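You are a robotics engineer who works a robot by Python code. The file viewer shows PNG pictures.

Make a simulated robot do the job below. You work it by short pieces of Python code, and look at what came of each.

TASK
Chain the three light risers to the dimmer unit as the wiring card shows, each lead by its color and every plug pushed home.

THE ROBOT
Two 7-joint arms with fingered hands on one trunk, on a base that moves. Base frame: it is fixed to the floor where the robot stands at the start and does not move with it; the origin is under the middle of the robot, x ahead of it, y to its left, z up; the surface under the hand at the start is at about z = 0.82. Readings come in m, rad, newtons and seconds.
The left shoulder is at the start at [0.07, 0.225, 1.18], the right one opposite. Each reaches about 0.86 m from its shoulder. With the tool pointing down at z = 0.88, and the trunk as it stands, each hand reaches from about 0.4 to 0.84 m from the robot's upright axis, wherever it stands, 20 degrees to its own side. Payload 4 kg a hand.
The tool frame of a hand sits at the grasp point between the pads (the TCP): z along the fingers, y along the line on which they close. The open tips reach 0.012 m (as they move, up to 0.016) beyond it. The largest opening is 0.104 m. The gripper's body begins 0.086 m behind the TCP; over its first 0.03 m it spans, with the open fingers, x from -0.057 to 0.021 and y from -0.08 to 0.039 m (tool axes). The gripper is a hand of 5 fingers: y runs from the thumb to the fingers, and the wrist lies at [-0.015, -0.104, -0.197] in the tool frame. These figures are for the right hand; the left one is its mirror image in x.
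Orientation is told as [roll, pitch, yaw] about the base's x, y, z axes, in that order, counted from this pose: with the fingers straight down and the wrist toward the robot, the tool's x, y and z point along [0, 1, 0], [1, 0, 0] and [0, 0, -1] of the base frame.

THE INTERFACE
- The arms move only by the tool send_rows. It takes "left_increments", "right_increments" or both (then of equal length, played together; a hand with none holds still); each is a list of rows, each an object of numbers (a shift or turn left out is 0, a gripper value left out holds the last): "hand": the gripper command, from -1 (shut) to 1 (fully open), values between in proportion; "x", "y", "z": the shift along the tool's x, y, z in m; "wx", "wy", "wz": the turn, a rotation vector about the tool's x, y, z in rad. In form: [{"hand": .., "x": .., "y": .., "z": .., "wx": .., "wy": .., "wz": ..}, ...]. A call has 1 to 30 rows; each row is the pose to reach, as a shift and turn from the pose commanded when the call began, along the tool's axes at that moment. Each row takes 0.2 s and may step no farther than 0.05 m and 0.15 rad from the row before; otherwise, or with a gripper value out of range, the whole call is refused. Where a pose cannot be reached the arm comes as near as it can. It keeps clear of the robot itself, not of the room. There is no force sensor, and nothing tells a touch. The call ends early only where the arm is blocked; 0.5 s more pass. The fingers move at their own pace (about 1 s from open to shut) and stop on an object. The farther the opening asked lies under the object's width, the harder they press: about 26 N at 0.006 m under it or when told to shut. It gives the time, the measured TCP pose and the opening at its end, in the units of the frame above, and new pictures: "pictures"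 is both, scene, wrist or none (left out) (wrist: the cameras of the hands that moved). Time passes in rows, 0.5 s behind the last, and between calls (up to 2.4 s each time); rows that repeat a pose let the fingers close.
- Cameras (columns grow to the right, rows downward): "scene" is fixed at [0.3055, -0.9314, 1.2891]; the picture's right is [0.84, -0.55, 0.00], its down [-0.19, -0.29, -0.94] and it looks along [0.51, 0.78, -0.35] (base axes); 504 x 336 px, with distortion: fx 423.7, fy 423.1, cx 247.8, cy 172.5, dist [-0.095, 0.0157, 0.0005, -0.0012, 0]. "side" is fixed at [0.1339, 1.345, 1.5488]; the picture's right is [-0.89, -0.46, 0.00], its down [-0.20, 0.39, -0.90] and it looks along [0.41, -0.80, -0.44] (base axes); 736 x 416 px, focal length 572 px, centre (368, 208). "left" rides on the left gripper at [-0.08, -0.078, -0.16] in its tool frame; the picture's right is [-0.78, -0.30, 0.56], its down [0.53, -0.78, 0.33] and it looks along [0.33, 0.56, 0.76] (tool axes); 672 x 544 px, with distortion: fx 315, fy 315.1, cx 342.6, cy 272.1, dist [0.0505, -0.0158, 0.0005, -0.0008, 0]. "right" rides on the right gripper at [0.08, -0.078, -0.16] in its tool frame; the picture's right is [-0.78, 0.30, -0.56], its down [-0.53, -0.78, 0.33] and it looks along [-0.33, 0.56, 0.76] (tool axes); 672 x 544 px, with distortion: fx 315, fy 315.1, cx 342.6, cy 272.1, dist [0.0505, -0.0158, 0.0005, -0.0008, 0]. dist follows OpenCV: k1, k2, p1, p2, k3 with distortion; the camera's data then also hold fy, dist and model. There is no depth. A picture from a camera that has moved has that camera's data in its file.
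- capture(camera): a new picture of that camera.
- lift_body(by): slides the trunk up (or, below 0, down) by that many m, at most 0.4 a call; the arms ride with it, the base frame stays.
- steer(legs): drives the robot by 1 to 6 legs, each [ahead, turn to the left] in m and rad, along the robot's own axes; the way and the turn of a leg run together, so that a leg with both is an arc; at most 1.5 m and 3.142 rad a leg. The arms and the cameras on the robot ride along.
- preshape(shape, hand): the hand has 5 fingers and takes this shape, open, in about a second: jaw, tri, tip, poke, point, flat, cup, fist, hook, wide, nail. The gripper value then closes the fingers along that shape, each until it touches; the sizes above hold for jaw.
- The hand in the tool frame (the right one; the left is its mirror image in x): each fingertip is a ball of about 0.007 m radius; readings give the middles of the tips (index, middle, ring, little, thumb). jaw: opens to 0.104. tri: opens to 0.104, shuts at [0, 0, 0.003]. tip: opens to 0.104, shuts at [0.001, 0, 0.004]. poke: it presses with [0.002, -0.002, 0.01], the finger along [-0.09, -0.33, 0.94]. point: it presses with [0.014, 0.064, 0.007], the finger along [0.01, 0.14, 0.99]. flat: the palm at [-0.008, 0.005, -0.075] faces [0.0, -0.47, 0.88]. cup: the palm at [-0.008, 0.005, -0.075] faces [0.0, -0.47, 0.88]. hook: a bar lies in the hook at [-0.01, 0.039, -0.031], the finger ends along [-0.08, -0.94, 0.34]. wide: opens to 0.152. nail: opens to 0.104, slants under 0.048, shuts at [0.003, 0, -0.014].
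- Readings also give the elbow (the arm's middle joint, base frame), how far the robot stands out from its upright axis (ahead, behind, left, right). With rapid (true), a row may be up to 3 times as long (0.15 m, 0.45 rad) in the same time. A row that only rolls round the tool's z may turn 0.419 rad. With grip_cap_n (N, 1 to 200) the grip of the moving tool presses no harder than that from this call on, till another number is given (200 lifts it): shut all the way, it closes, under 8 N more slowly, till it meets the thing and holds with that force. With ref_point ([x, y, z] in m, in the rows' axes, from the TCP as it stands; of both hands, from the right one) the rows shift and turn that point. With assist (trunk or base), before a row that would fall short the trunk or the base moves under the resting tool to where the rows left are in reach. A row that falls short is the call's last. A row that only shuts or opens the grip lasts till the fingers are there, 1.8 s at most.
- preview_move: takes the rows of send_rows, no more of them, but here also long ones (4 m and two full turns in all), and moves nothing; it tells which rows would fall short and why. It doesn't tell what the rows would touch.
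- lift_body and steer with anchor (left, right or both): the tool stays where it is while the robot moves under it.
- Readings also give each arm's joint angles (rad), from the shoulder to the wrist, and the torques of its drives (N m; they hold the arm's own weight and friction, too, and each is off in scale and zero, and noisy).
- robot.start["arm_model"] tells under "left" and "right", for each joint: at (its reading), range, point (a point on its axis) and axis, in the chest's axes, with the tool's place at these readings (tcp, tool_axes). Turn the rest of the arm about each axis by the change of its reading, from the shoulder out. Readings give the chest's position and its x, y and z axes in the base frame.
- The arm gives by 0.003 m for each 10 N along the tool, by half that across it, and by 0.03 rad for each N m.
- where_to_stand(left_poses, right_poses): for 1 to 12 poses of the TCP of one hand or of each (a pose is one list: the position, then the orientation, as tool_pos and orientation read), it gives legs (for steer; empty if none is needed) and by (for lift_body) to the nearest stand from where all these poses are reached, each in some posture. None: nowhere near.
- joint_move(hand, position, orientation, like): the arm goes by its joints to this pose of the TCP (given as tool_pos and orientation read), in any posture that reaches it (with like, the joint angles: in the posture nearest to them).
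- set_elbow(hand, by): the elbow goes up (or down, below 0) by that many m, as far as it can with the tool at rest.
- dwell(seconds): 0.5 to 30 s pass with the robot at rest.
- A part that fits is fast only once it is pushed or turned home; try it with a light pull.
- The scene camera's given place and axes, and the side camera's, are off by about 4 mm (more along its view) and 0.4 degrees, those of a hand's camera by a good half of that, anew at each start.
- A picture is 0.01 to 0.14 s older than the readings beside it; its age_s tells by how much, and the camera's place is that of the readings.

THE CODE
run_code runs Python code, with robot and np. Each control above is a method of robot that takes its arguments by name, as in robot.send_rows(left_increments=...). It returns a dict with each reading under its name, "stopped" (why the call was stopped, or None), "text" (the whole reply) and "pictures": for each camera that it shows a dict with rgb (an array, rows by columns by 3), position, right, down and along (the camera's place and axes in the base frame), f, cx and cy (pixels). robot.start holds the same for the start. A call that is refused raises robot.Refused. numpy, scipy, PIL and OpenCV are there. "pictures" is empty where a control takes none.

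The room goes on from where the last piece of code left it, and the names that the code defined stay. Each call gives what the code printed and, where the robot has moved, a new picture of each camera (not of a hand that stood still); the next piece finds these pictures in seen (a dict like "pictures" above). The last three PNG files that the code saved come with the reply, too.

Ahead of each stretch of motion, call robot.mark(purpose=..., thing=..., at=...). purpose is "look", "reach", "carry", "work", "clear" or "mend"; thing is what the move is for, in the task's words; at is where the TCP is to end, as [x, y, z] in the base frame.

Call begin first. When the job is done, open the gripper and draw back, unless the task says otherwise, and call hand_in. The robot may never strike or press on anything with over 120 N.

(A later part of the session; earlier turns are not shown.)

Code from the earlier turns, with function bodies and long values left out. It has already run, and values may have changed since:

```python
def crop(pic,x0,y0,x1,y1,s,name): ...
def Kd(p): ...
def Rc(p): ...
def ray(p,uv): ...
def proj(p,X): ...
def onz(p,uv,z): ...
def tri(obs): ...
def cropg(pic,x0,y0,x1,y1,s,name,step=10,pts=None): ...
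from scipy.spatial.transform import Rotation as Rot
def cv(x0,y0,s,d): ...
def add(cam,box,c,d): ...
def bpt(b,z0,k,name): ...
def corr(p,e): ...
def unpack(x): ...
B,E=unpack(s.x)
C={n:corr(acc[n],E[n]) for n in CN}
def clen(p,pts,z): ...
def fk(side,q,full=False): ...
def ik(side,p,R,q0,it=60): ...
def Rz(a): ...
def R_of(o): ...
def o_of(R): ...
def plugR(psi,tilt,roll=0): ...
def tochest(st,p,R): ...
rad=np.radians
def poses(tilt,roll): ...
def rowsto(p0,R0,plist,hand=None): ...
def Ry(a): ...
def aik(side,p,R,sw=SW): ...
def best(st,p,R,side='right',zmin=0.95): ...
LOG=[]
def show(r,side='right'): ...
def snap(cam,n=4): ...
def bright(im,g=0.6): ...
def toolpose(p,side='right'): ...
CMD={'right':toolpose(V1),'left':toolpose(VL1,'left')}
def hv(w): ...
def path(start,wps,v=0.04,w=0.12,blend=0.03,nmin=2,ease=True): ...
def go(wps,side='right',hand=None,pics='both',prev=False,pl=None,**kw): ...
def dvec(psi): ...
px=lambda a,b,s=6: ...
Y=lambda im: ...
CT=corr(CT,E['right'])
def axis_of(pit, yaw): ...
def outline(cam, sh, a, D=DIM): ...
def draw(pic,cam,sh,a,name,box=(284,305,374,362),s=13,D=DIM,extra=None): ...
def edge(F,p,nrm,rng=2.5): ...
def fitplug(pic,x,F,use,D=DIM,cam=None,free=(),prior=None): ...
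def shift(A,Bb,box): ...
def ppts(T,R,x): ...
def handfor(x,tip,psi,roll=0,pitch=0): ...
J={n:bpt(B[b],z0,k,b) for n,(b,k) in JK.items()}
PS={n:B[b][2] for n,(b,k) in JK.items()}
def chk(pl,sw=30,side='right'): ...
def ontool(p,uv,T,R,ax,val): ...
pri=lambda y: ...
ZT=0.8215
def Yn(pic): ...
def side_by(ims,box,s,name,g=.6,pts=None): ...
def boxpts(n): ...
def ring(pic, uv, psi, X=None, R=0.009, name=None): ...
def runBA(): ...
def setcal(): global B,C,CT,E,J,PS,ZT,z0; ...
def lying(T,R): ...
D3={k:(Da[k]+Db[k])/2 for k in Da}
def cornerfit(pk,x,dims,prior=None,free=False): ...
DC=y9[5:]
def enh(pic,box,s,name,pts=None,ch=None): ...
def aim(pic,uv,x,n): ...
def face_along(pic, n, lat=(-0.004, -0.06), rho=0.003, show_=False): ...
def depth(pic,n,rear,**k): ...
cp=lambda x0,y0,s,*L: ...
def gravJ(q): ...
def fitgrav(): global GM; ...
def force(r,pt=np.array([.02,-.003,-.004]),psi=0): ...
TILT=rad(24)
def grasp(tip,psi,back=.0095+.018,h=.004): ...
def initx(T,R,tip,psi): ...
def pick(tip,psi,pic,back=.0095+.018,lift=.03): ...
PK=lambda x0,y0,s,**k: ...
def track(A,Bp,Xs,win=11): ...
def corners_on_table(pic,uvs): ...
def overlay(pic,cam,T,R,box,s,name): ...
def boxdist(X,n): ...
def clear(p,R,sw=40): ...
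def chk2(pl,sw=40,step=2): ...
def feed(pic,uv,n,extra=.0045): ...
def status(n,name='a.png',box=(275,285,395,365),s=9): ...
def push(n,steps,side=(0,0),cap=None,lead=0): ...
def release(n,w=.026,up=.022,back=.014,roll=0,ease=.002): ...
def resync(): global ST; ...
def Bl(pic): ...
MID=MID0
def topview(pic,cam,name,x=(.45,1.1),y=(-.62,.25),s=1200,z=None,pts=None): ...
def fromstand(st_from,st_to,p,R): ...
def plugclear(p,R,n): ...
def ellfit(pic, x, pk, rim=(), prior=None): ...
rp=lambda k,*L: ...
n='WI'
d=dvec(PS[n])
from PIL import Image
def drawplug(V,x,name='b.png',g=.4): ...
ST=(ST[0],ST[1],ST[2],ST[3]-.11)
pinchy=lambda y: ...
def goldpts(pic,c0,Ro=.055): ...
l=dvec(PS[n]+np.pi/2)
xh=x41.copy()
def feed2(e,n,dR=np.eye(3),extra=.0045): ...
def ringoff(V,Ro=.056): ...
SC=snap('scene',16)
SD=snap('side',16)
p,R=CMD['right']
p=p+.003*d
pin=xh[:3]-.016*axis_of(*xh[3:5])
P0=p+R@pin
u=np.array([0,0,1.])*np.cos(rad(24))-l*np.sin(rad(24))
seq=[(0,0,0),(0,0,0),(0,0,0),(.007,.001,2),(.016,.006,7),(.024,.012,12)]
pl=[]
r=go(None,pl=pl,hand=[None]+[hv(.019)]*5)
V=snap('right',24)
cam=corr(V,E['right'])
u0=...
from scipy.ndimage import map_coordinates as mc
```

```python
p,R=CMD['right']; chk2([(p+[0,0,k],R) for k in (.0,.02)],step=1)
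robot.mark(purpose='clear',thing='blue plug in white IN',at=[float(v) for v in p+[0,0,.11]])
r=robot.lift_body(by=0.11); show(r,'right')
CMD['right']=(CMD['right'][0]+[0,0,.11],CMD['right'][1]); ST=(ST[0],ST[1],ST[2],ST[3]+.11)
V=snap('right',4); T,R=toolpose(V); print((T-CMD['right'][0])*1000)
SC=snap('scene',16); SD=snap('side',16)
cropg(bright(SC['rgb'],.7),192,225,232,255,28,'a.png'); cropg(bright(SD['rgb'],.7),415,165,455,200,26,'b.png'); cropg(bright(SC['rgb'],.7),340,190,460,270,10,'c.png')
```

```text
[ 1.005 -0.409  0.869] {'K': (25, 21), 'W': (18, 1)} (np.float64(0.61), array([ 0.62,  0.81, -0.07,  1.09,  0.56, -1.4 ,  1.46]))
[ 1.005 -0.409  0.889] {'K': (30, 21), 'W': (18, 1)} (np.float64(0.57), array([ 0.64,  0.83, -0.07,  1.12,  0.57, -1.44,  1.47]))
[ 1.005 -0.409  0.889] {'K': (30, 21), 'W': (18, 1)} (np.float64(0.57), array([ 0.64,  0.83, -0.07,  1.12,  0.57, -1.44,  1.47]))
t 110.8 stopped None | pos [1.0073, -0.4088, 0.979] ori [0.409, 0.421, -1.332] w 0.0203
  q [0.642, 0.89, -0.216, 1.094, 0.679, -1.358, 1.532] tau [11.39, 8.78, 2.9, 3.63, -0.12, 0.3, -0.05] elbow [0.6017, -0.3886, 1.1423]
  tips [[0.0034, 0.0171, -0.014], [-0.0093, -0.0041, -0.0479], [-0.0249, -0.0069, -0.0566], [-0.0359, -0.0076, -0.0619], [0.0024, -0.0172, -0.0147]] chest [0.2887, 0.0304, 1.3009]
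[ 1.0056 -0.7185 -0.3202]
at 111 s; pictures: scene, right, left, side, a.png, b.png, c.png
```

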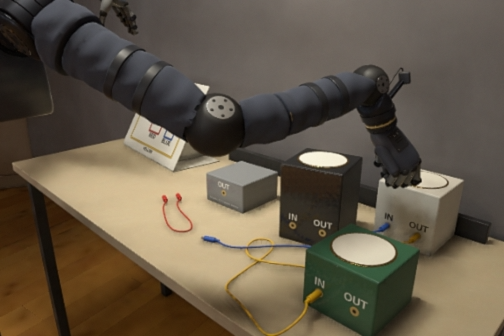

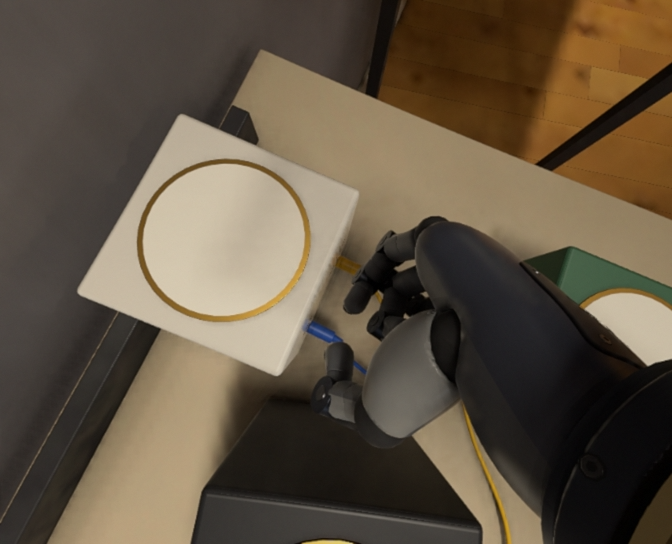

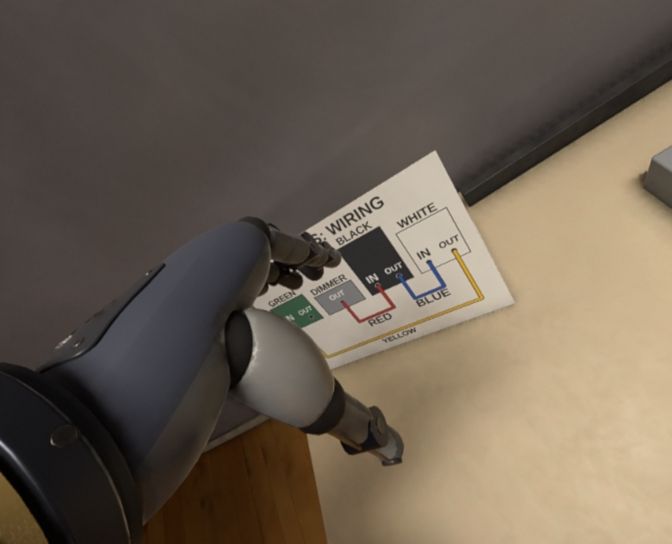

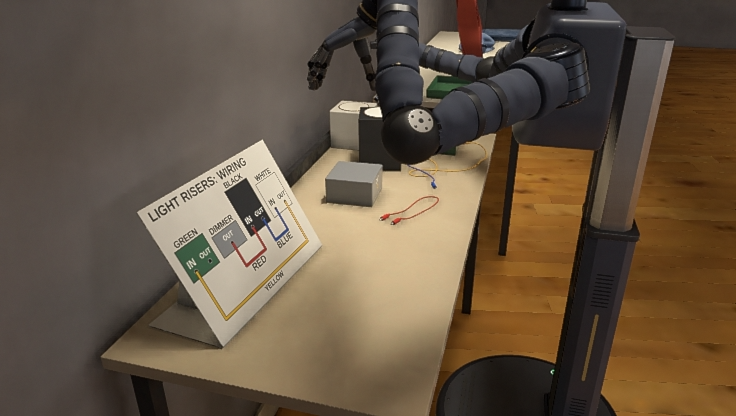

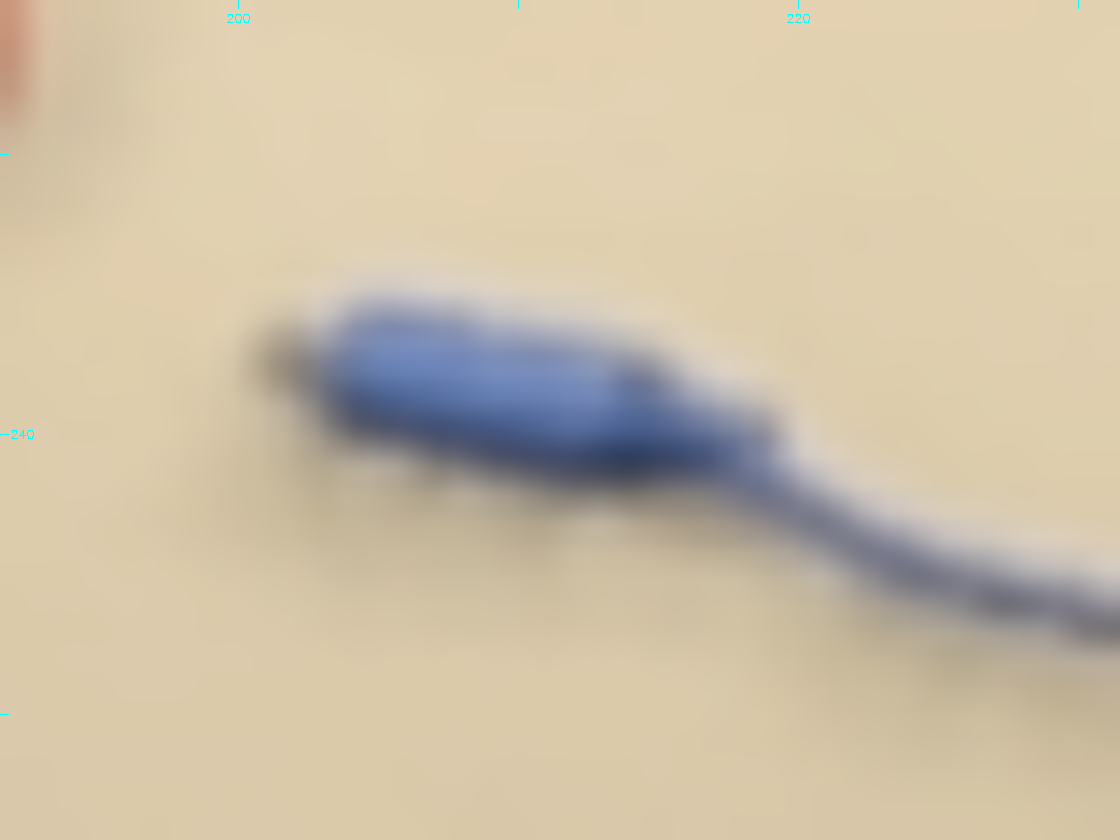

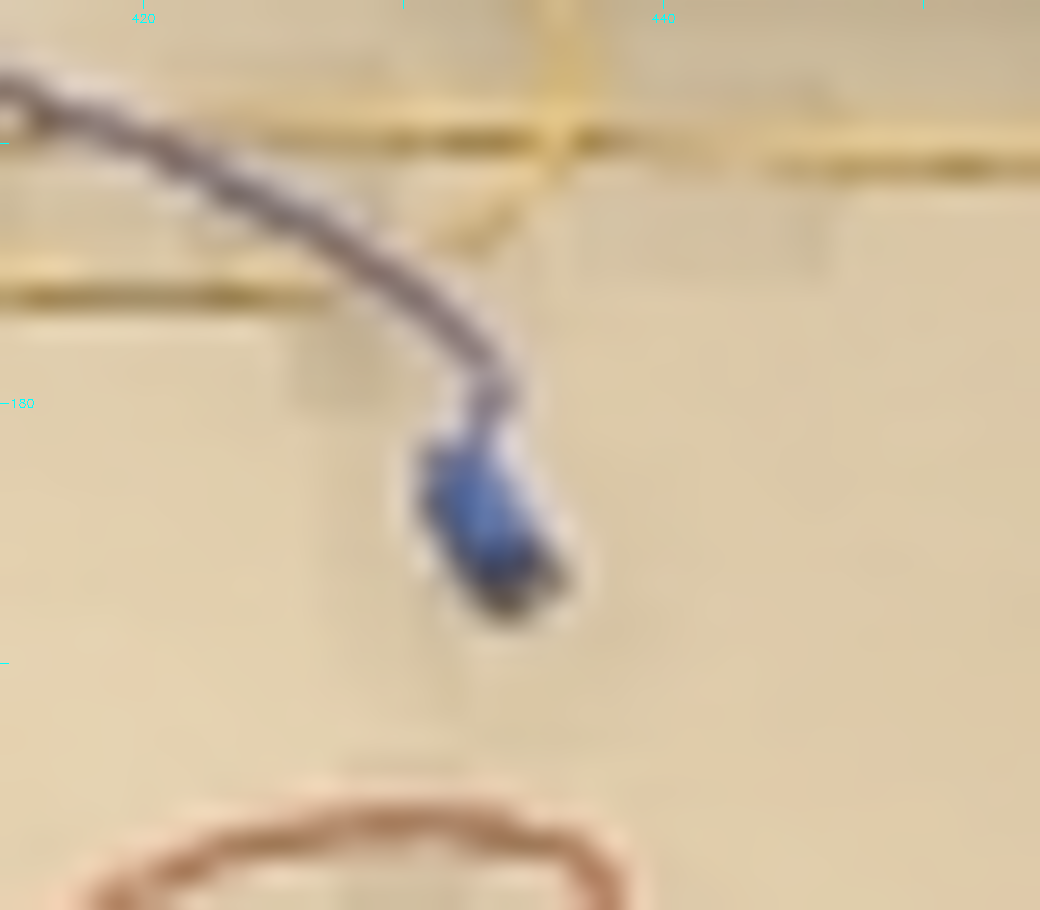

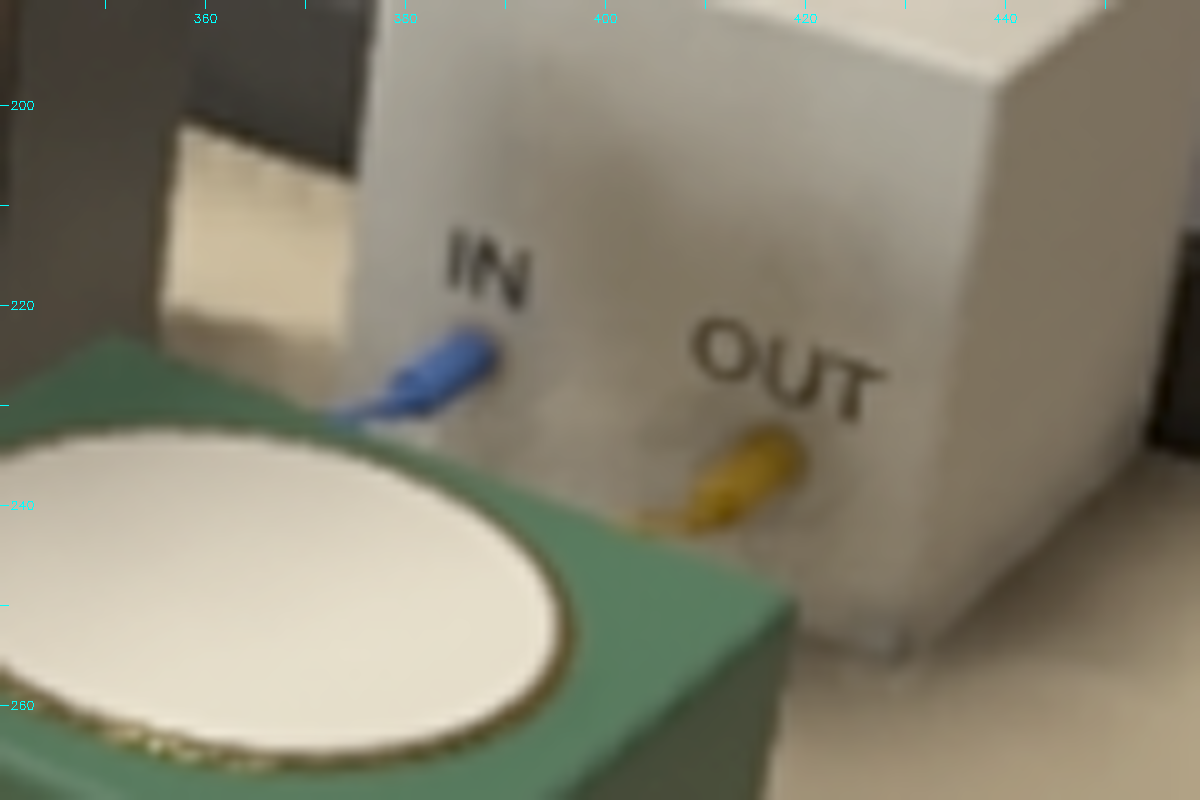

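```python
a_=onz(C['scene'],(200.7,237.2),ZT+.006); b_=onz(C['scene'],(218.5,240.0),ZT+.006); print(a_,b_,np.linalg.norm(a_-b_))
psi=np.arctan2(*(a_-b_)[1::-1]); print(np.degrees(psi), onz(C['side'],(435.8,187),ZT+.006), 'MID',MID,'TILT',np.degrees(TILT))
tipB=(a_+b_)/2+.0227*dvec(psi)
gp,Rg=grasp(tipB,psi); print(gp)
o,m,q=clear(gp+[0,0,.03],Rg); print(o,m,q)
wps=[(np.array([.94,-.46,.980]),plugR(rad(12),TILT,rad(22))),(np.array([.85,-.425,.975]),plugR(rad(18),TILT,rad(25))),(np.array([.77,-.33,.96]),plugR(rad(45),TILT,rad(20))),(np.array([.715,-.23,.915]),plugR(rad(90),TILT,rad(8))),(gp+[0,0,.032],Rg)]
pl=go(wps,prev=True,v=.045,w=.135); chk2(pl)
```

```text
[ 0.6803 -0.1649  0.8268] [ 0.7077 -0.1982  0.8268] 0.043061697223633996
129.4651036669145 [ 0.6817 -0.1693  0.8268] MID [ 0.0027 -0.0008 -0.0147] TILT 24.000000000000004
[ 0.6955 -0.182   0.8102]
{'D': (106, 2), 'K': (63, 13), 'W': (280, 13), 'G': (138, 22), 'T': (25, 14)} 0.673044696926899 [-0.3206  0.4217  0.3352  1.8402  1.1843 -1.3317 -0.5645]
21 rows
every row is in reach
right fingertips at the last pose, as now bent (base frame): [[0.711, -0.175, 0.857], [0.711, -0.207, 0.883], [0.72, -0.223, 0.884], [0.727, -0.233, 0.885], [0.685, -0.197, 0.858]]
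[ 0.994 -0.418  0.979] {'K': (43, 15), 'W': (39, 1)} (np.float64(0.6), array([ 0.57,  0.83, -0.01,  1.14,  0.56, -1.41,  1.46]))
[ 0.933 -0.453  0.979] {} (np.float64(0.54), array([ 0.28,  0.84,  0.26,  1.37,  0.55, -1.47,  1.44]))
[ 0.854 -0.424  0.975] {'G': (42, 1)} (np.float64(0.44), array([-0.03,  0.76,  0.51,  1.69,  0.64, -1.57,  1.38]))
[ 0.806 -0.373  0.967] {'G': (43, 8)} (np.float64(0.44), array([-0.19,  0.66,  0.59,  1.91,  0.68, -1.57,  1.19]))
[ 0.767 -0.324  0.957] {} (np.float64(0.44), array([-0.3 ,  0.57,  0.6 ,  2.07,  0.71, -1.54,  0.99]))
[ 0.749 -0.291  0.943] {} (np.float64(0.4), array([-0.35,  0.5 ,  0.59,  2.12,  0.77, -1.44,  0.74]))
[ 0.731 -0.259  0.928] {} (np.float64(0.37), array([-0.39,  0.45,  0.55,  2.14,  0.83, -1.37,  0.48]))
[ 0.714 -0.228  0.911] {} (np.float64(0.38), array([-0.42,  0.42,  0.5 ,  2.14,  0.9 , -1.32,  0.2 ]))
[ 0.707 -0.21   0.884] {} (np.float64(0.48), array([-0.4 ,  0.41,  0.45,  2.03,  1.03, -1.3 , -0.11]))
[ 0.699 -0.191  0.856] {'T': (41, 0)} (np.float64(0.6), array([-0.35,  0.42,  0.38,  1.91,  1.14, -1.32, -0.41]))
[ 0.695 -0.182  0.842] {'T': (27, 14)} (np.float64(0.67), array([-0.32,  0.42,  0.34,  1.85,  1.19, -1.33, -0.56]))
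[ 0.695 -0.182  0.842] {'T': (27, 14)} (np.float64(0.67), array([-0.32,  0.42,  0.34,  1.85,  1.19, -1.33, -0.56]))
at 111 s; pictures: scene, side
```

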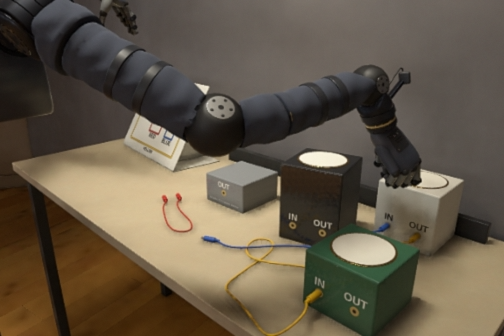

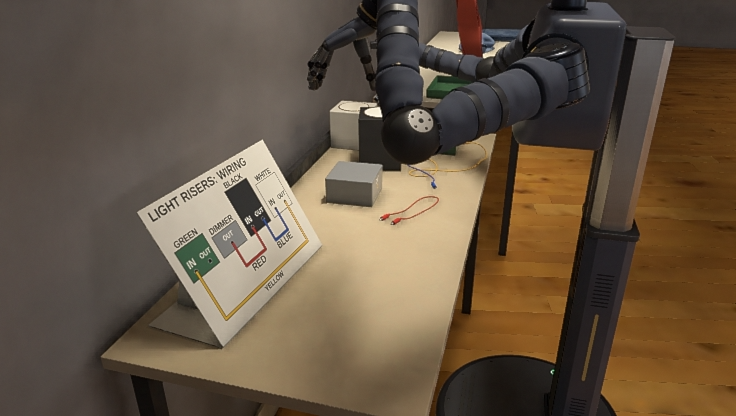

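```python
robot.mark(purpose='reach',thing='free plug of the blue lead',at=[float(v) for v in gp])
r=go(None,pl=pl,hand=hv(.026),grip_cap_n=5)
V=snap('right',8); T,R=toolpose(V); x0=initx(T,R,tipB,psi)
cam=corr(V,E['right']); u0=proj(cam,tipB-.022*dvec(psi)); print(u0)
box=(int(u0[0])-50,int(u0[1])-35,int(u0[0])+50,int(u0[1])+35)
cropg(bright(V['rgb'],.6),*box,12,'a.png',pts=proj(cam,[tipB-k*dvec(psi) for k in (0,.0095,.0355,.0455)]))
```

```text
t 115.5 stopped None | pos [0.6979, -0.1839, 0.8426] ori [0.423, -0.002, 0.692] w 0.027
  q [-0.401, 1.038, -0.138, 1.845, 1.592, -0.688, -0.426] tau [2.67, 7.48, 3.77, 3.07, 0.36, 0.42, 0.01] elbow [0.4234, -0.4601, 1.1378]
  tips [[0.0011, 0.0195, -0.014], [-0.0093, -0.0041, -0.0479], [-0.0249, -0.0069, -0.0566], [-0.0359, -0.0076, -0.0619], [0.0027, -0.0211, -0.0148]] chest [0.2884, 0.0312, 1.3021]
  cam-TCP [ 0.6969 -0.1844  0.8426] minus cmd (mm) [ 1.4396 -2.345   0.3951] rot(mrad) [ 0.681  -0.0564  0.2726]
[326.0039 341.0991]
at 116 s; pictures: scene, right, side, a.png
```

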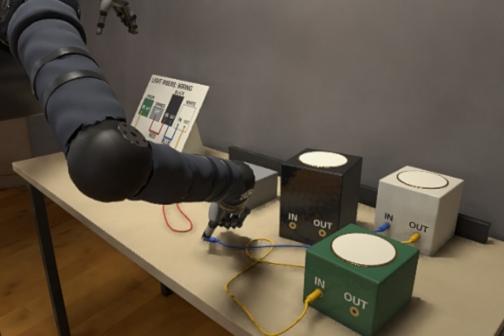

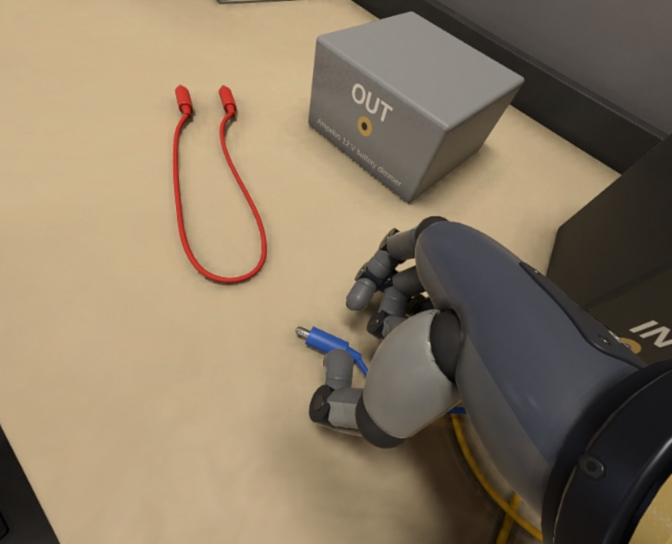

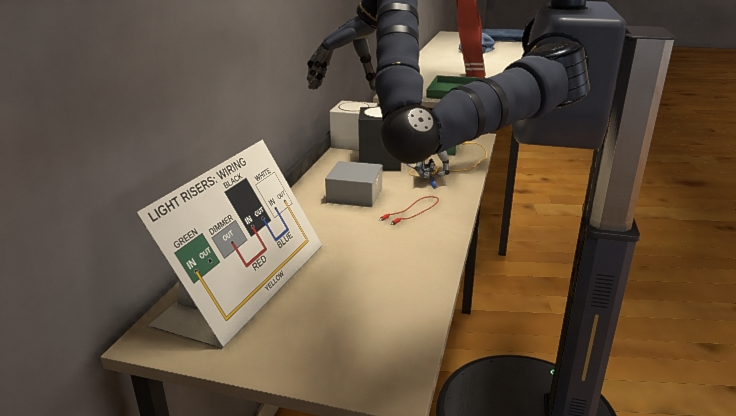

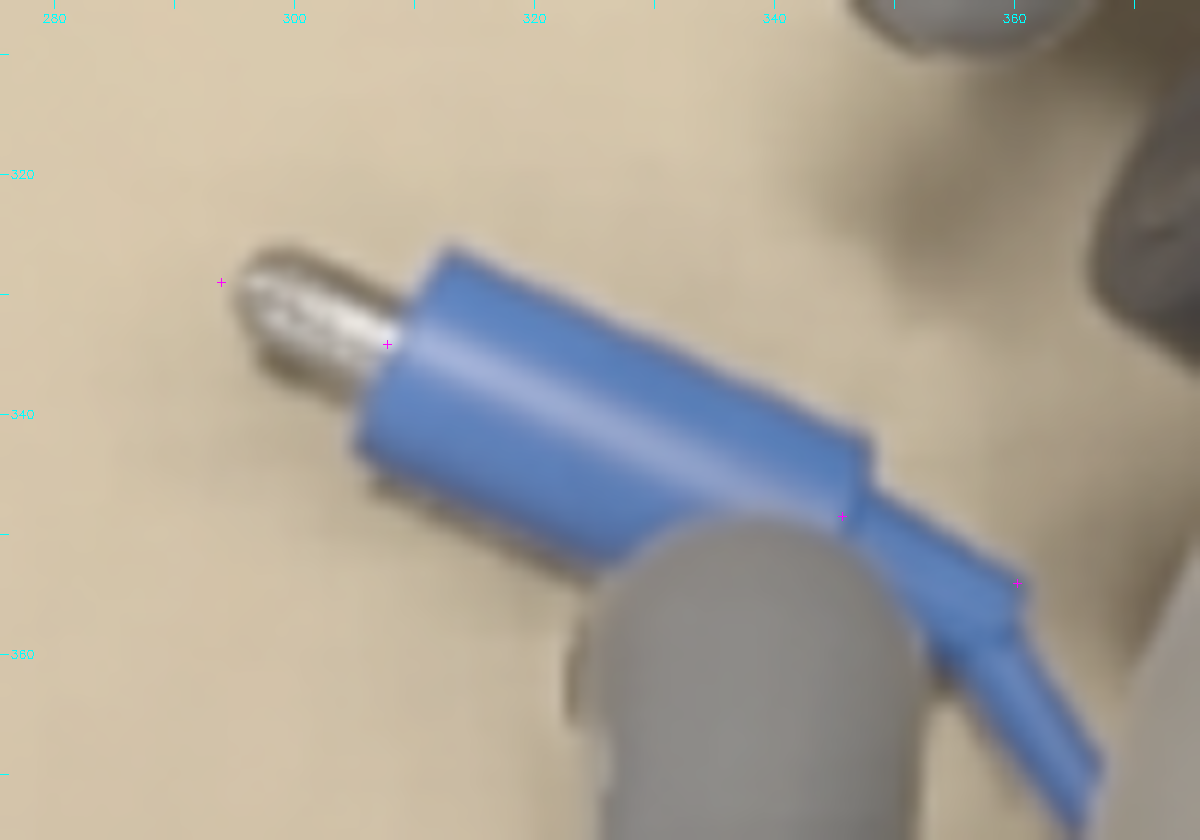

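```python
print(use if 'use' in globals() else None); print(box)
xa=cornerfit(PK(box[0],box[1],12,FT=(452,243),FB=(351,450),RT=(876,437),tip=(234,287)),x0,DC,lying(T,R))
PP=ppts(T,R,xa); psi2=np.arctan2(*(PP[0]-PP[2])[1::-1]); print(PP,np.degrees(psi2))
```

```text
None
(276, 306, 376, 376)
sh [ 8.7085 -0.4928 21.2633] pit,yaw [24.0171  3.6903] dims [] tip [17.2935  0.1134 25.0887] rms 1.18 sd [0.1107 0.1285 0.1029]
[[ 0.6804 -0.1641  0.8268]
 [ 0.686  -0.1719  0.8268]
 [ 0.7009 -0.1925  0.8267]
 [ 0.7067 -0.2006  0.8267]] 125.79047134254914
at 116 s; pictures: none, as the robot has not moved
```

```python
USE=dict(top=range(12),bot=range(0,6),front=range(6),rear=[3])
xb,_,_=fitplug(V,xa,Bl(V),USE,D=D3,prior=lying(T,R))
PP=ppts(T,R,xb); psi2=np.arctan2(*(PP[0]-PP[2])[1::-1]); print(PP,np.degrees(psi2))
assert np.linalg.norm(xb[:3]-xa[:3])<.001 and abs(psi2-rad(126))<rad(2.5)
Va,gp,Rg=pick(PP[0],psi2,V)
cropg(bright(Va['rgb'],.5),292,302,376,357,14,'a.png')
```

```text
sh(mm) [ 8.7581 -0.3575 21.3023] pit,yaw [23.9949  4.2158] sd [0.0588 0.0624 0.0975] [0.2887 0.2437] rms 0.44 {}
   tip(mm) [17.3392  0.3349 25.1219]
[[ 0.6805 -0.164   0.8267]
 [ 0.686  -0.1717  0.8267]
 [ 0.7008 -0.1925  0.8267]
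 [ 0.7065 -0.2007  0.8267]] 125.26491790522866
t 117.3 stopped None | pos [0.6952, -0.1818, 0.8136] ori [0.417, -0.006, 0.612] w 0.0175
  q [-0.396, 0.97, -0.18, 1.791, 1.525, -0.62, -0.401] tau [0.67, 6.46, 1.97, 1.95, -0.07, 0.11, -0.26] elbow [0.4159, -0.4505, 1.1195]
  tips [[0.0025, 0.0129, -0.0153], [-0.0093, -0.0041, -0.0479], [-0.0249, -0.0069, -0.0566], [-0.0359, -0.0076, -0.0619], [0.0029, -0.0158, -0.016]] chest [0.2883, 0.0314, 1.3007]
  cam-TCP [ 0.6967 -0.1805  0.8125] minus cmd (mm) [3.0765 0.283  3.1102] rot(mrad) [ 2.0036 -3.9441 -4.5267]
(array([-0.5,  0.8, -5.8]), array([-0.42, -0.4 ,  0.26, -0.23,  0.12,  0.02, -0.06]))
at 117 s; pictures: scene, right, side, a.png
```

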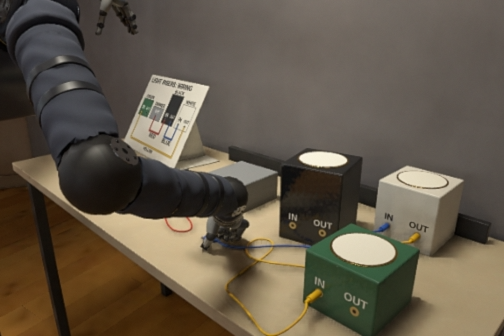

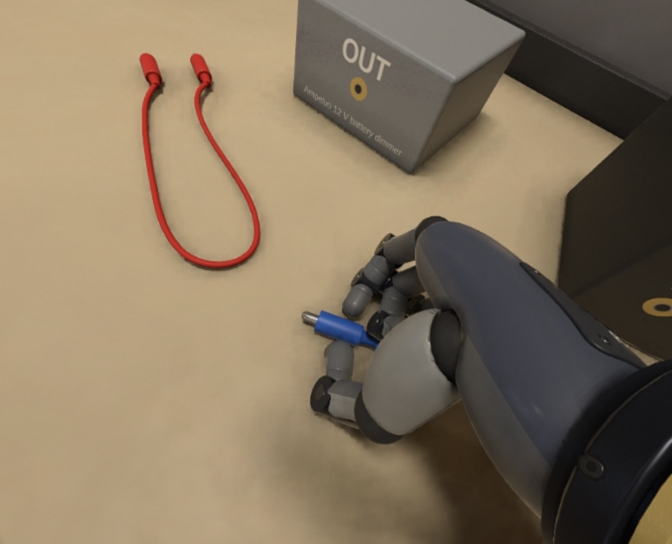

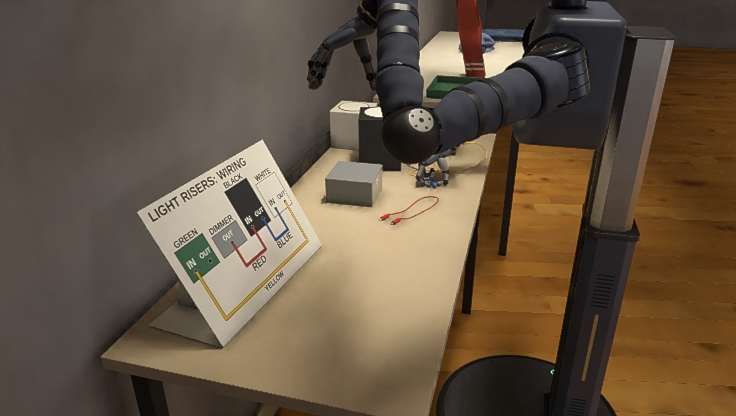

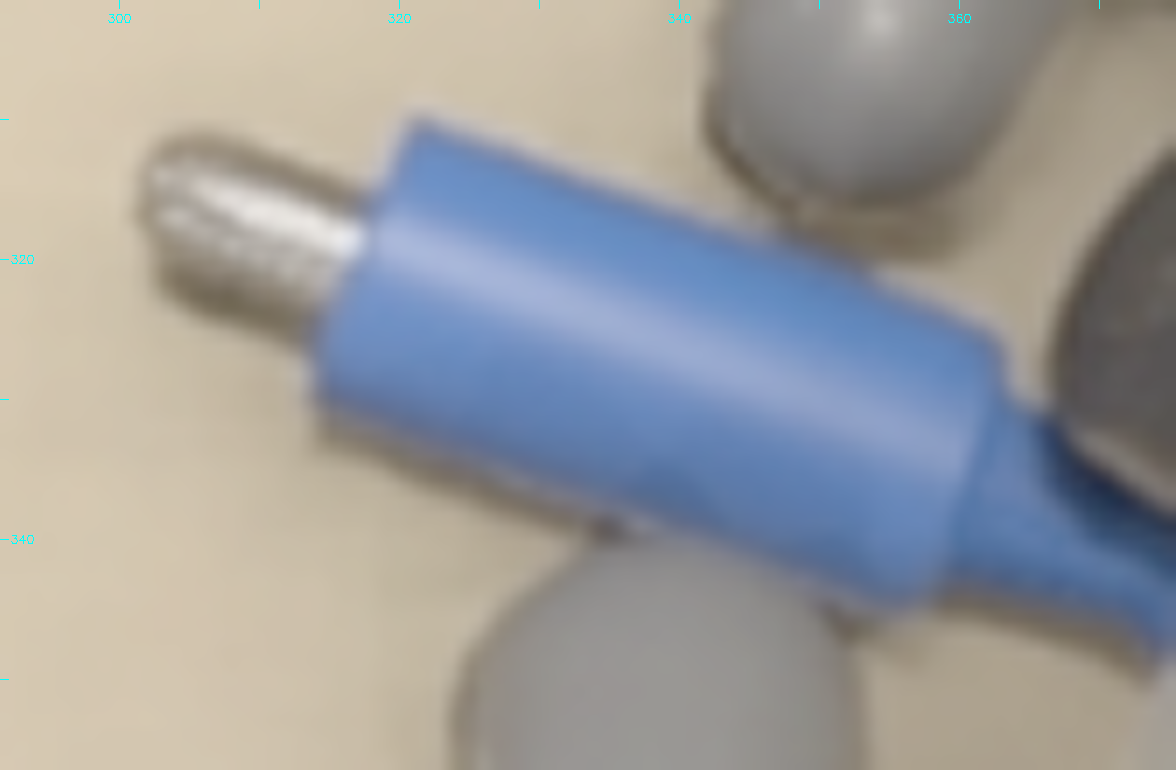

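```python
kk=[k for k in LOG[-1][2] if 'open' in k or 'width' in k]; print(kk, list(LOG[-1][2].keys()))
for i,(s_,c_,r_) in enumerate(LOG):
    if c_[0][2]<.85 and c_[0][0]<.85 and s_=='right':
        print(i,c_[0].round(4),np.round(r_['right_tool_pos'],4) if 'right_tool_pos' in r_ else '',[r_[k] for k in kk],force(r_)[0])
```

```text
['left_width', 'right_width'] ['stopped', 'text', 'time_s', 'left_tool_pos', 'left_orientation', 'left_width', 'left_shape', 'left_fingertips', 'left_joint angles', 'left_joint torques', 'left_elbow', 'right_tool_pos', 'right_orientation', 'right_width', 'right_shape', 'right_fingertips', 'right_joint angles', 'right_joint torques', 'right_elbow', "right joints allow a turn about the tool's z of", 'trunk travel left (down, up)', 'robot x, y, heading', 'stands out', 'chest position', 'chest axes', 'pictures']
1 [0.5835 0.1487 0.8296] [0.5821 0.1485 0.8326] [0.1038, 0.0289] [-0.1  0.8 -2.9]
2 [0.5835 0.1487 0.8296] [0.5836 0.1488 0.8326] [0.1038, 0.0081] [-0.2  1.4 -4.7]
6 [ 0.7168 -0.3249  0.8118] [ 0.7162 -0.3233  0.8135] [0.1038, 0.0241] [ 1.  -0.7 -2.2]
7 [ 0.7168 -0.3249  0.8093] [ 0.7174 -0.3236  0.812 ] [0.1038, 0.0139] [ 1.3 -1.  -4.8]
8 [ 0.7168 -0.3249  0.8363] [ 0.7164 -0.3234  0.836 ] [0.1038, 0.0069] [ 0.2 -0.1 -0.3]
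9 [ 0.6889 -0.5112  0.8487] [ 0.6892 -0.5107  0.8497] [0.1038, 0.0068] [-0.6  0.3  0.8]
10 [ 0.7123 -0.5061  0.8484] [ 0.7099 -0.505   0.848 ] [0.1038, 0.0068] [ 2.3  0.1 -0.4]
11 [ 0.7172 -0.5051  0.8484] [ 0.7137 -0.5056  0.8485] [0.1038, 0.0053] [4.2 0.9 0.6]
12 [ 0.7245 -0.5037  0.8484] [ 0.719  -0.5052  0.8474] [0.1038, 0.0052] [ 9.6  0.8 -1.4]
13 [ 0.7285 -0.5029  0.8491] [ 0.7203 -0.5037  0.8479] [0.1038, 0.004] [ 9.5  0.9 -0.9]
14 [ 0.7339 -0.5018  0.8499] [ 0.7242 -0.5032  0.8485] [0.1038, 0.0036] [16.2  0.8 -1.5]
15 [ 0.7206 -0.5045  0.8499] [ 0.7212 -0.5037  0.8493] [0.1038, 0.0031] [-4.1 -0.8  2.7]
17 [0.6207 0.1692 0.8402] [0.6181 0.1695 0.8409] [0.1038, 0.0261] [ 0.2  0.3 -0.2]
18 [0.6234 0.1687 0.8094] [0.6219 0.1683 0.8141] [0.1038, 0.0143] [ 0.9  1.4 -4. ]
19 [0.6234 0.1687 0.8434] [0.6227 0.1691 0.8446] [0.1038, 0.0079] [ 0.4  0.3 -0.7]
29 [0.5518 0.571  0.8362] [0.5533 0.5689 0.8358] [0.1038, 0.0196] [ 0.7 -0.  -1. ]
30 [0.545  0.5723 0.8102] [0.5465 0.573  0.8142] [0.1038, 0.0202] [ 1.6  1.6 -5.9]
31 [0.545  0.5723 0.8102] [0.5445 0.5738 0.8133] [0.1038, 0.0118] [ 0.9  0.7 -5.4]
32 [0.545  0.5723 0.8442] [0.5447 0.5723 0.8446] [0.1038, 0.0082] [ 1.1  0.  -0.8]
43 [ 0.6955 -0.182   0.8422] [ 0.6979 -0.1839  0.8426] [0.1038, 0.027] [ 0.1  0.2 -0.3]
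44 [ 0.6936 -0.1807  0.8094] [ 0.6952 -0.1818  0.8136] [0.1038, 0.0175] [-0.5  0.8 -5.8]
at 117 s; pictures: none, as the robot has not moved
```

```python
r=go(None,pl=[(gp+[0,0,k],Rg) for k in (.002,.0025)],pics=None); print(force(r))
if r['right_width']<.0145:
    robot.mark(purpose='carry',thing='blue lead plug to black OUT',at=[.857,-.355,.849])
    r=go(None,pl=[(gp+[0,0,k],Rg) for k in (.005,.011,.019,.027,.034)])
V=snap('right',8); cropg(bright(V['rgb'],.5),292,302,376,357,14,'a.png')
```

```text
t 118.2 stopped None | pos [0.6944, -0.182, 0.8145] ori [0.418, -0.001, 0.615] w 0.0084
  q [-0.4, 0.972, -0.178, 1.796, 1.524, -0.62, -0.396] tau [2.01, 7.09, 3.08, 2.94, 0.18, 0.25, -0.14] elbow [0.4155, -0.4511, 1.1214]
  tips [[0.0049, 0.0103, -0.0149], [-0.0084, -0.0039, -0.0505], [-0.0247, -0.0074, -0.059], [-0.0362, -0.0078, -0.0653], [0.0026, -0.0132, -0.0157]] chest [0.2886, 0.031, 1.3006]
(array([-0.4, -0.3, -1.6]), array([-0.1 , -0.34,  0.19, -0.04,  0.05, -0.01, -0.05]))
t 119.5 stopped None | pos [0.694, -0.1828, 0.8447] ori [0.418, 0.001, 0.615] w 0.0075
  q [-0.456, 1.044, -0.119, 1.887, 1.517, -0.618, -0.305] tau [2.84, 6.94, 3.4, 3.22, 0.44, 0.38, -0.08] elbow [0.4148, -0.4617, 1.1392]
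  tips [[0.0031, 0.0094, -0.0141], [-0.009, -0.0043, -0.0552], [-0.0245, -0.0062, -0.0612], [-0.0359, -0.0068, -0.0668], [0.0025, -0.014, -0.0144]] chest [0.2888, 0.0311, 1.3007]
  cam-TCP [ 0.6942 -0.1812  0.8443] minus cmd (mm) [ 0.5878 -0.4797  0.852 ] rot(mrad) [-0.9324  1.0858 -2.1901]
at 120 s; pictures: scene, right, side, a.png
```

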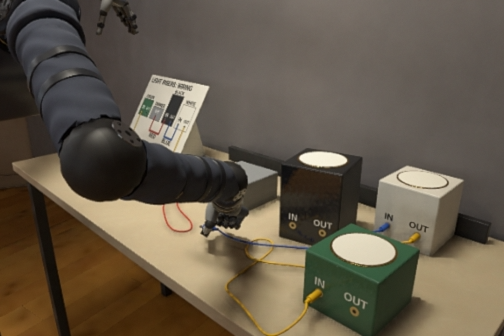

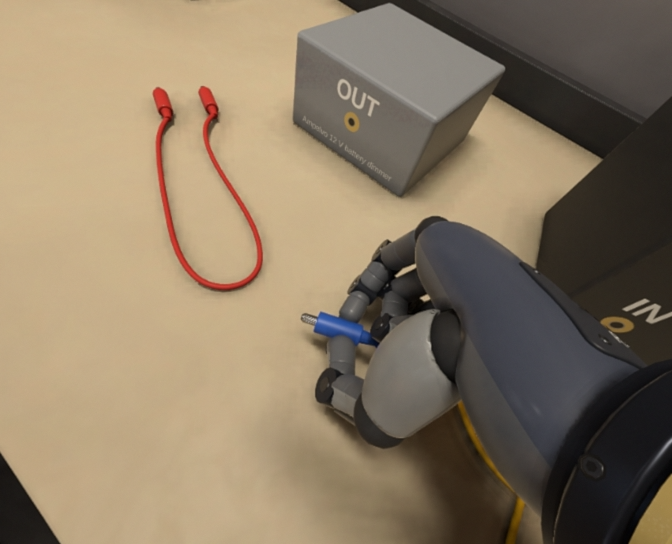

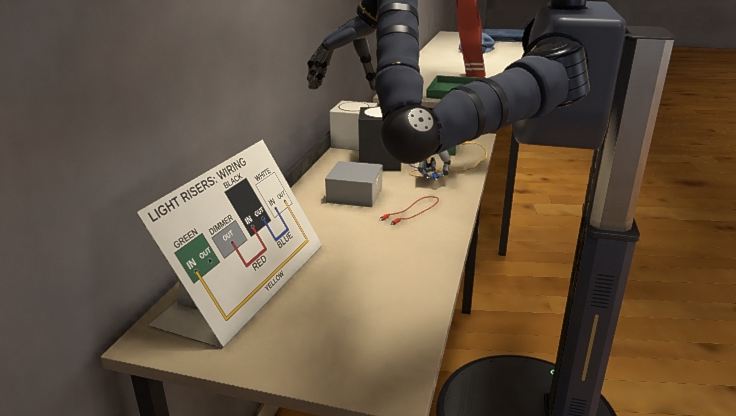

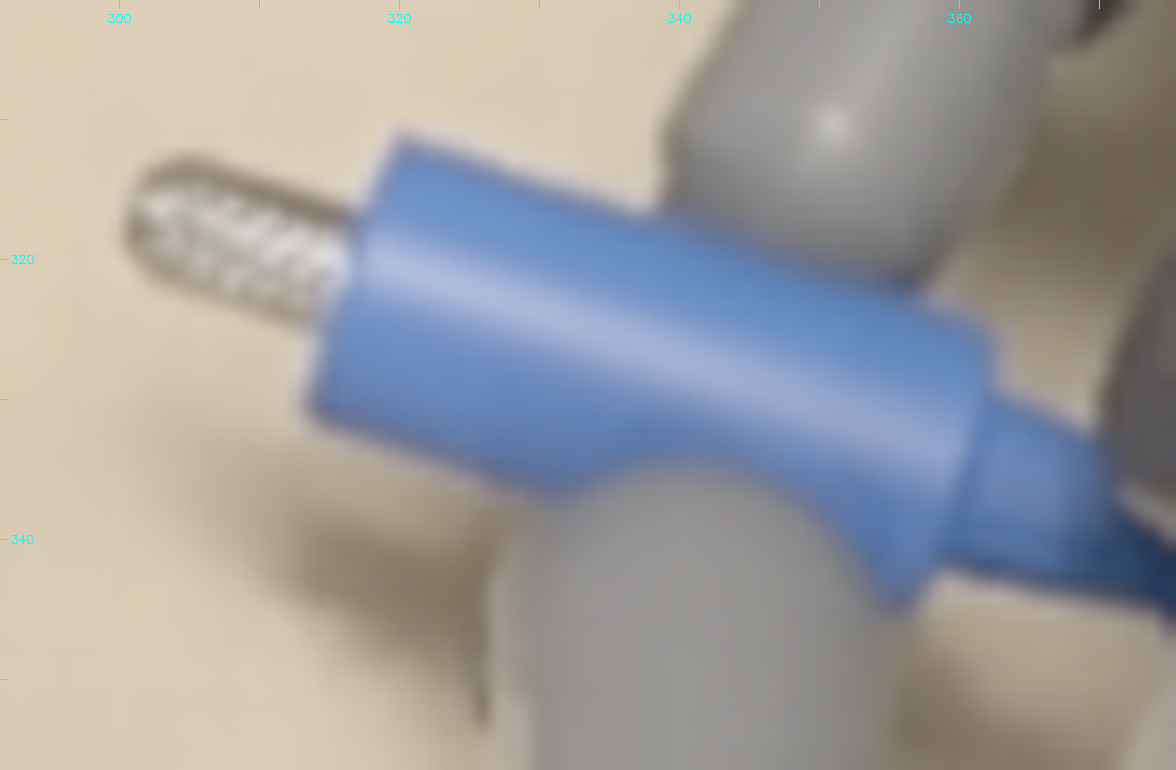

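```python
x00=np.array([.0184,-.0037,-.0054,rad(24),rad(-3)])
pk=PK(292,302,14,FT=(402,130),FB=(302,412),RT=(985,322),RB=(900,615),tip=(124,208))
pinchy=lambda y:[((y[:3]-axis_of(*y[3:5])*.016)[1]+.0025)/.0006]
xc=ellfit(V,x00,pk,rp('r',(997,375),(975,470),(945,565)),prior=lambda y:pinchy(y)+[(y[3]-rad(24))/rad(3)])
xd,_,_=fitplug(V,xc,Bl(V),dict(top=[0,1,2,3,11],bot=range(0,4),front=range(6),rear=[0,3]),D=D3,prior=lambda y:pinchy(y)+[(y[3]-rad(24))/rad(2)])
drawplug(V,xd); xh=xd.copy()
n='KO'; d=dvec(PS[n]); l=dvec(PS[n]+np.pi/2)
for ro in (0,8,15,22):
    for k in (-.018,.0145):
        p,R=handfor(xh,J[n]+k*d,PS[n],rad(ro)); o,m,q=clear(p,R); print(ro,k,{k:v for k,v in o.items() if v[0]<45},None if m is None else (round(m,2),q.round(2)))
```

```text
sh [18.5057 -2.8817 -6.5949] pit,yaw [20.7199 -4.3146] tip [27.2899 -3.5903 -3.2721] pinch [  3.583   -1.678  -12.2396] rms 1.09 sd [0.3 0.3 0.6] 1.4
sh(mm) [17.959  -2.2337 -5.281 ] pit,yaw [26.216  -1.7453] sd [0.4263 0.3733 0.7111] [2.1077 0.9916] rms 0.7 {}
   tip(mm) [26.4045 -2.5206 -1.1224]
0 -0.018 {'K': (34, 23), 'G': (25, 2), 'T': (32, 14)} (np.float64(0.75), array([-0.21,  0.48,  0.24,  1.77, -0.04, -1.08,  1.54]))
0 0.0145 {'K': (3, 14), 'G': (33, 11), 'T': (32, 14)} (np.float64(0.82), array([-0.11,  0.52,  0.15,  1.69, -0.06, -1.11,  1.59]))
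8 -0.018 {'K': (36, 14), 'G': (19, 13), 'T': (30, 0)} (np.float64(0.77), array([-0.19,  0.51,  0.29,  1.74,  0.15, -1.14,  1.46]))
8 0.0145 {'K': (3, 14), 'G': (27, 13), 'T': (30, 0)} (np.float64(0.84), array([-0.09,  0.54,  0.19,  1.67,  0.13, -1.15,  1.52]))
15 -0.018 {'K': (36, 14), 'G': (14, 13), 'T': (28, 1)} (np.float64(0.81), array([-0.16,  0.53,  0.32,  1.7 ,  0.31, -1.19,  1.41]))
15 0.0145 {'K': (3, 14), 'G': (22, 13), 'T': (28, 1)} (np.float64(0.81), array([-0.07,  0.56,  0.22,  1.63,  0.29, -1.19,  1.46]))
22 -0.018 {'K': (36, 14), 'G': (10, 13), 'T': (24, 1)} (np.float64(0.76), array([-0.13,  0.56,  0.35,  1.65,  0.45, -1.24,  1.36]))
22 0.0145 {'K': (3, 14), 'G': (18, 13), 'T': (24, 1)} (np.float64(0.77), array([-0.04,  0.59,  0.25,  1.58,  0.44, -1.24,  1.41]))
at 120 s; pictures: b.png
```

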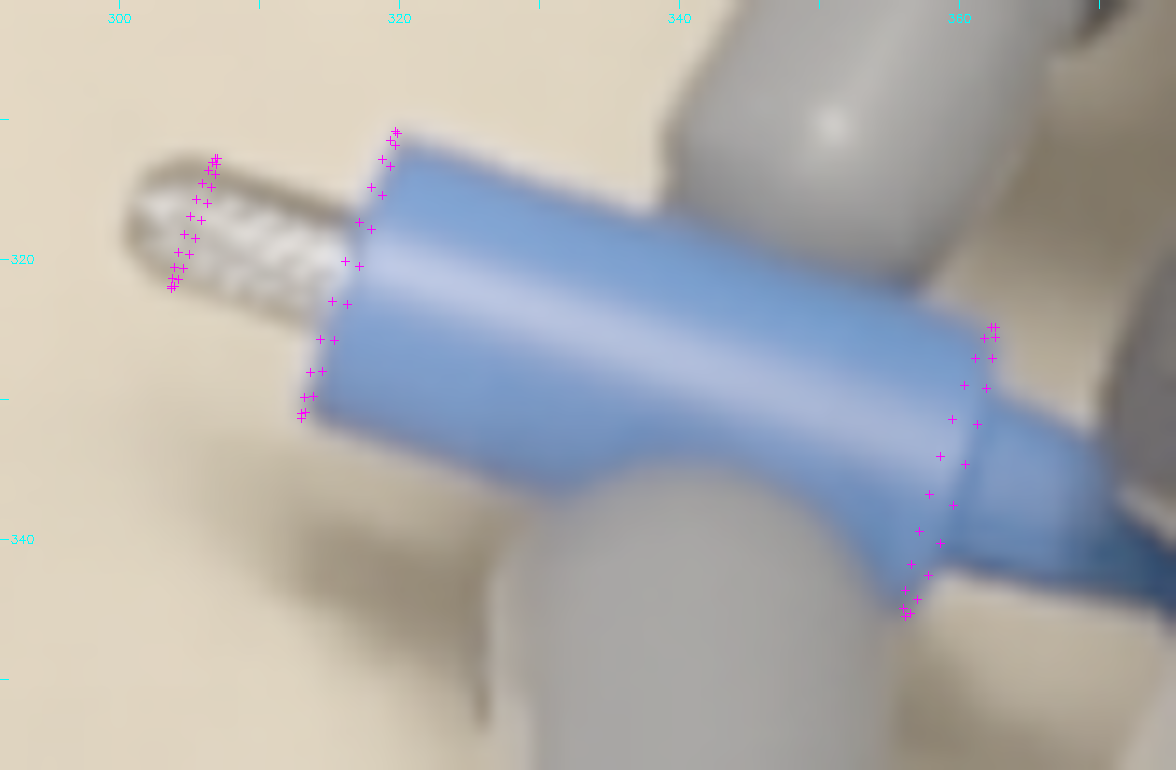

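```python
xh=(xc+xd)/2
pre=handfor(xh,J[n]-.016*d,PS[n],rad(4)); print(pre[0])
wps=[(np.array([.722,-.205,.868]),plugR(rad(95),TILT,rad(2))),(np.array([.775,-.285,.872]),plugR(rad(52),TILT,rad(4))),(pre[0]-.022*d+.012*l+[0,0,.008],plugR(rad(31),TILT,rad(4))),pre]
pl=go(wps,prev=True,v=.03,w=.12,blend=.02); chk2(pl)
```

```text
[ 0.845  -0.3622  0.8465]
17 rows
every row is in reach
right fingertips at the last pose, as now bent (base frame): [[0.848, -0.375, 0.861], [0.818, -0.374, 0.894], [0.802, -0.379, 0.894], [0.79, -0.383, 0.895], [0.838, -0.353, 0.863]]
[ 0.696 -0.183  0.845] {'T': (30, 14)} (np.float64(0.62), array([-0.36,  0.4 ,  0.36,  1.9 ,  1.14, -1.28, -0.46]))
[ 0.707 -0.192  0.855] {'T': (40, 0)} (np.float64(0.55), array([-0.4 ,  0.38,  0.39,  1.96,  1.06, -1.2 , -0.27]))
[ 0.719 -0.203  0.866] {} (np.float64(0.48), array([-0.44,  0.36,  0.4 ,  2.03,  0.91, -1.12, -0.  ]))
[ 0.735 -0.225  0.869] {} (np.float64(0.45), array([-0.45,  0.36,  0.41,  2.06,  0.76, -1.06,  0.26]))
[ 0.752 -0.25   0.87 ] {'K': (42, 2)} (np.float64(0.45), array([-0.44,  0.36,  0.41,  2.06,  0.59, -1.03,  0.54]))
[ 0.769 -0.276  0.872] {} (np.float64(0.46), array([-0.42,  0.39,  0.38,  2.05,  0.4 , -1.05,  0.84]))
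[ 0.793 -0.316  0.865] {} (np.float64(0.54), array([-0.36,  0.42,  0.37,  1.97,  0.26, -1.08,  1.09]))
[ 0.824 -0.359  0.853] {'G': (23, 13), 'T': (38, 0)} (np.float64(0.69), array([-0.26,  0.47,  0.32,  1.83,  0.13, -1.12,  1.34]))
[ 0.845 -0.362  0.847] {'K': (30, 23), 'G': (24, 2), 'T': (31, 0)} (np.float64(0.77), array([-0.17,  0.51,  0.23,  1.75,  0.04, -1.18,  1.51]))
[ 0.845 -0.362  0.847] {'K': (30, 23), 'G': (24, 2), 'T': (31, 0)} (np.float64(0.77), array([-0.17,  0.51,  0.23,  1.75,  0.04, -1.18,  1.51]))
at 120 s; pictures: scene, side
```

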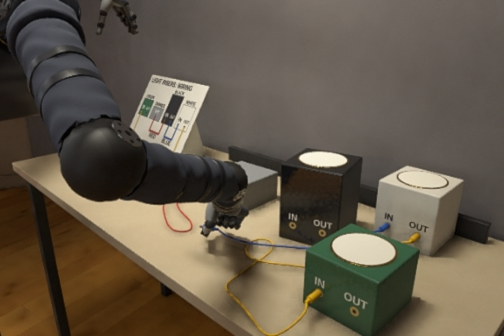

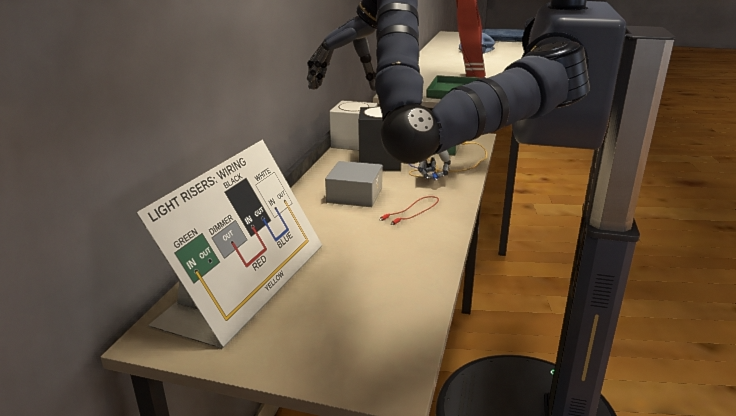

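```python
r=go(None,pl=pl); print(force(r,psi=PS[n]))
V=snap('right',8); cropg(bright(V['rgb'],.5),292,302,376,357,14,'a.png')
cam=corr(V,E['right']); u0=proj(cam,J[n]); print(u0)
cropg(bright(V['rgb'],.5),255,280,325,335,16,'b.png',pts=proj(cam,[J[n]+s*.006*l for s in (-1,0,1)]))
S=snap('scene',6); cropg(bright(S['rgb'],.7),190,170,420,336,5,'c.png')
```

```text
t 123.3 stopped None | pos [0.846, -0.3625, 0.8476] ori [0.404, 0.072, -1.17] w 0.0076
  q [-0.127, 0.38, 0.335, 1.754, -0.01, -1.19, 1.354] tau [5.27, 6.51, 1.68, 4.7, -0.34, 0.6, -0.06] elbow [0.4167, -0.304, 0.9978]
  tips [[0.0031, 0.0094, -0.0141], [-0.009, -0.0043, -0.0552], [-0.0245, -0.0062, -0.0612], [-0.0359, -0.0068, -0.0668], [0.0025, -0.014, -0.0144]] chest [0.2891, 0.0295, 1.2995]
  cam-TCP [ 0.8461 -0.3635  0.8464] minus cmd (mm) [ 1.1285 -1.29   -0.1147] rot(mrad) [1.2518 3.0032 3.475 ]
(array([ 1.1, -0.8, -0.7]), array([ 0.54,  0.59, -0.04, -0.14,  0.03, -0.03, -0.06]))
[273.0561 309.6882]
at 123 s; pictures: scene, right, side, a.png, b.png, c.png
```

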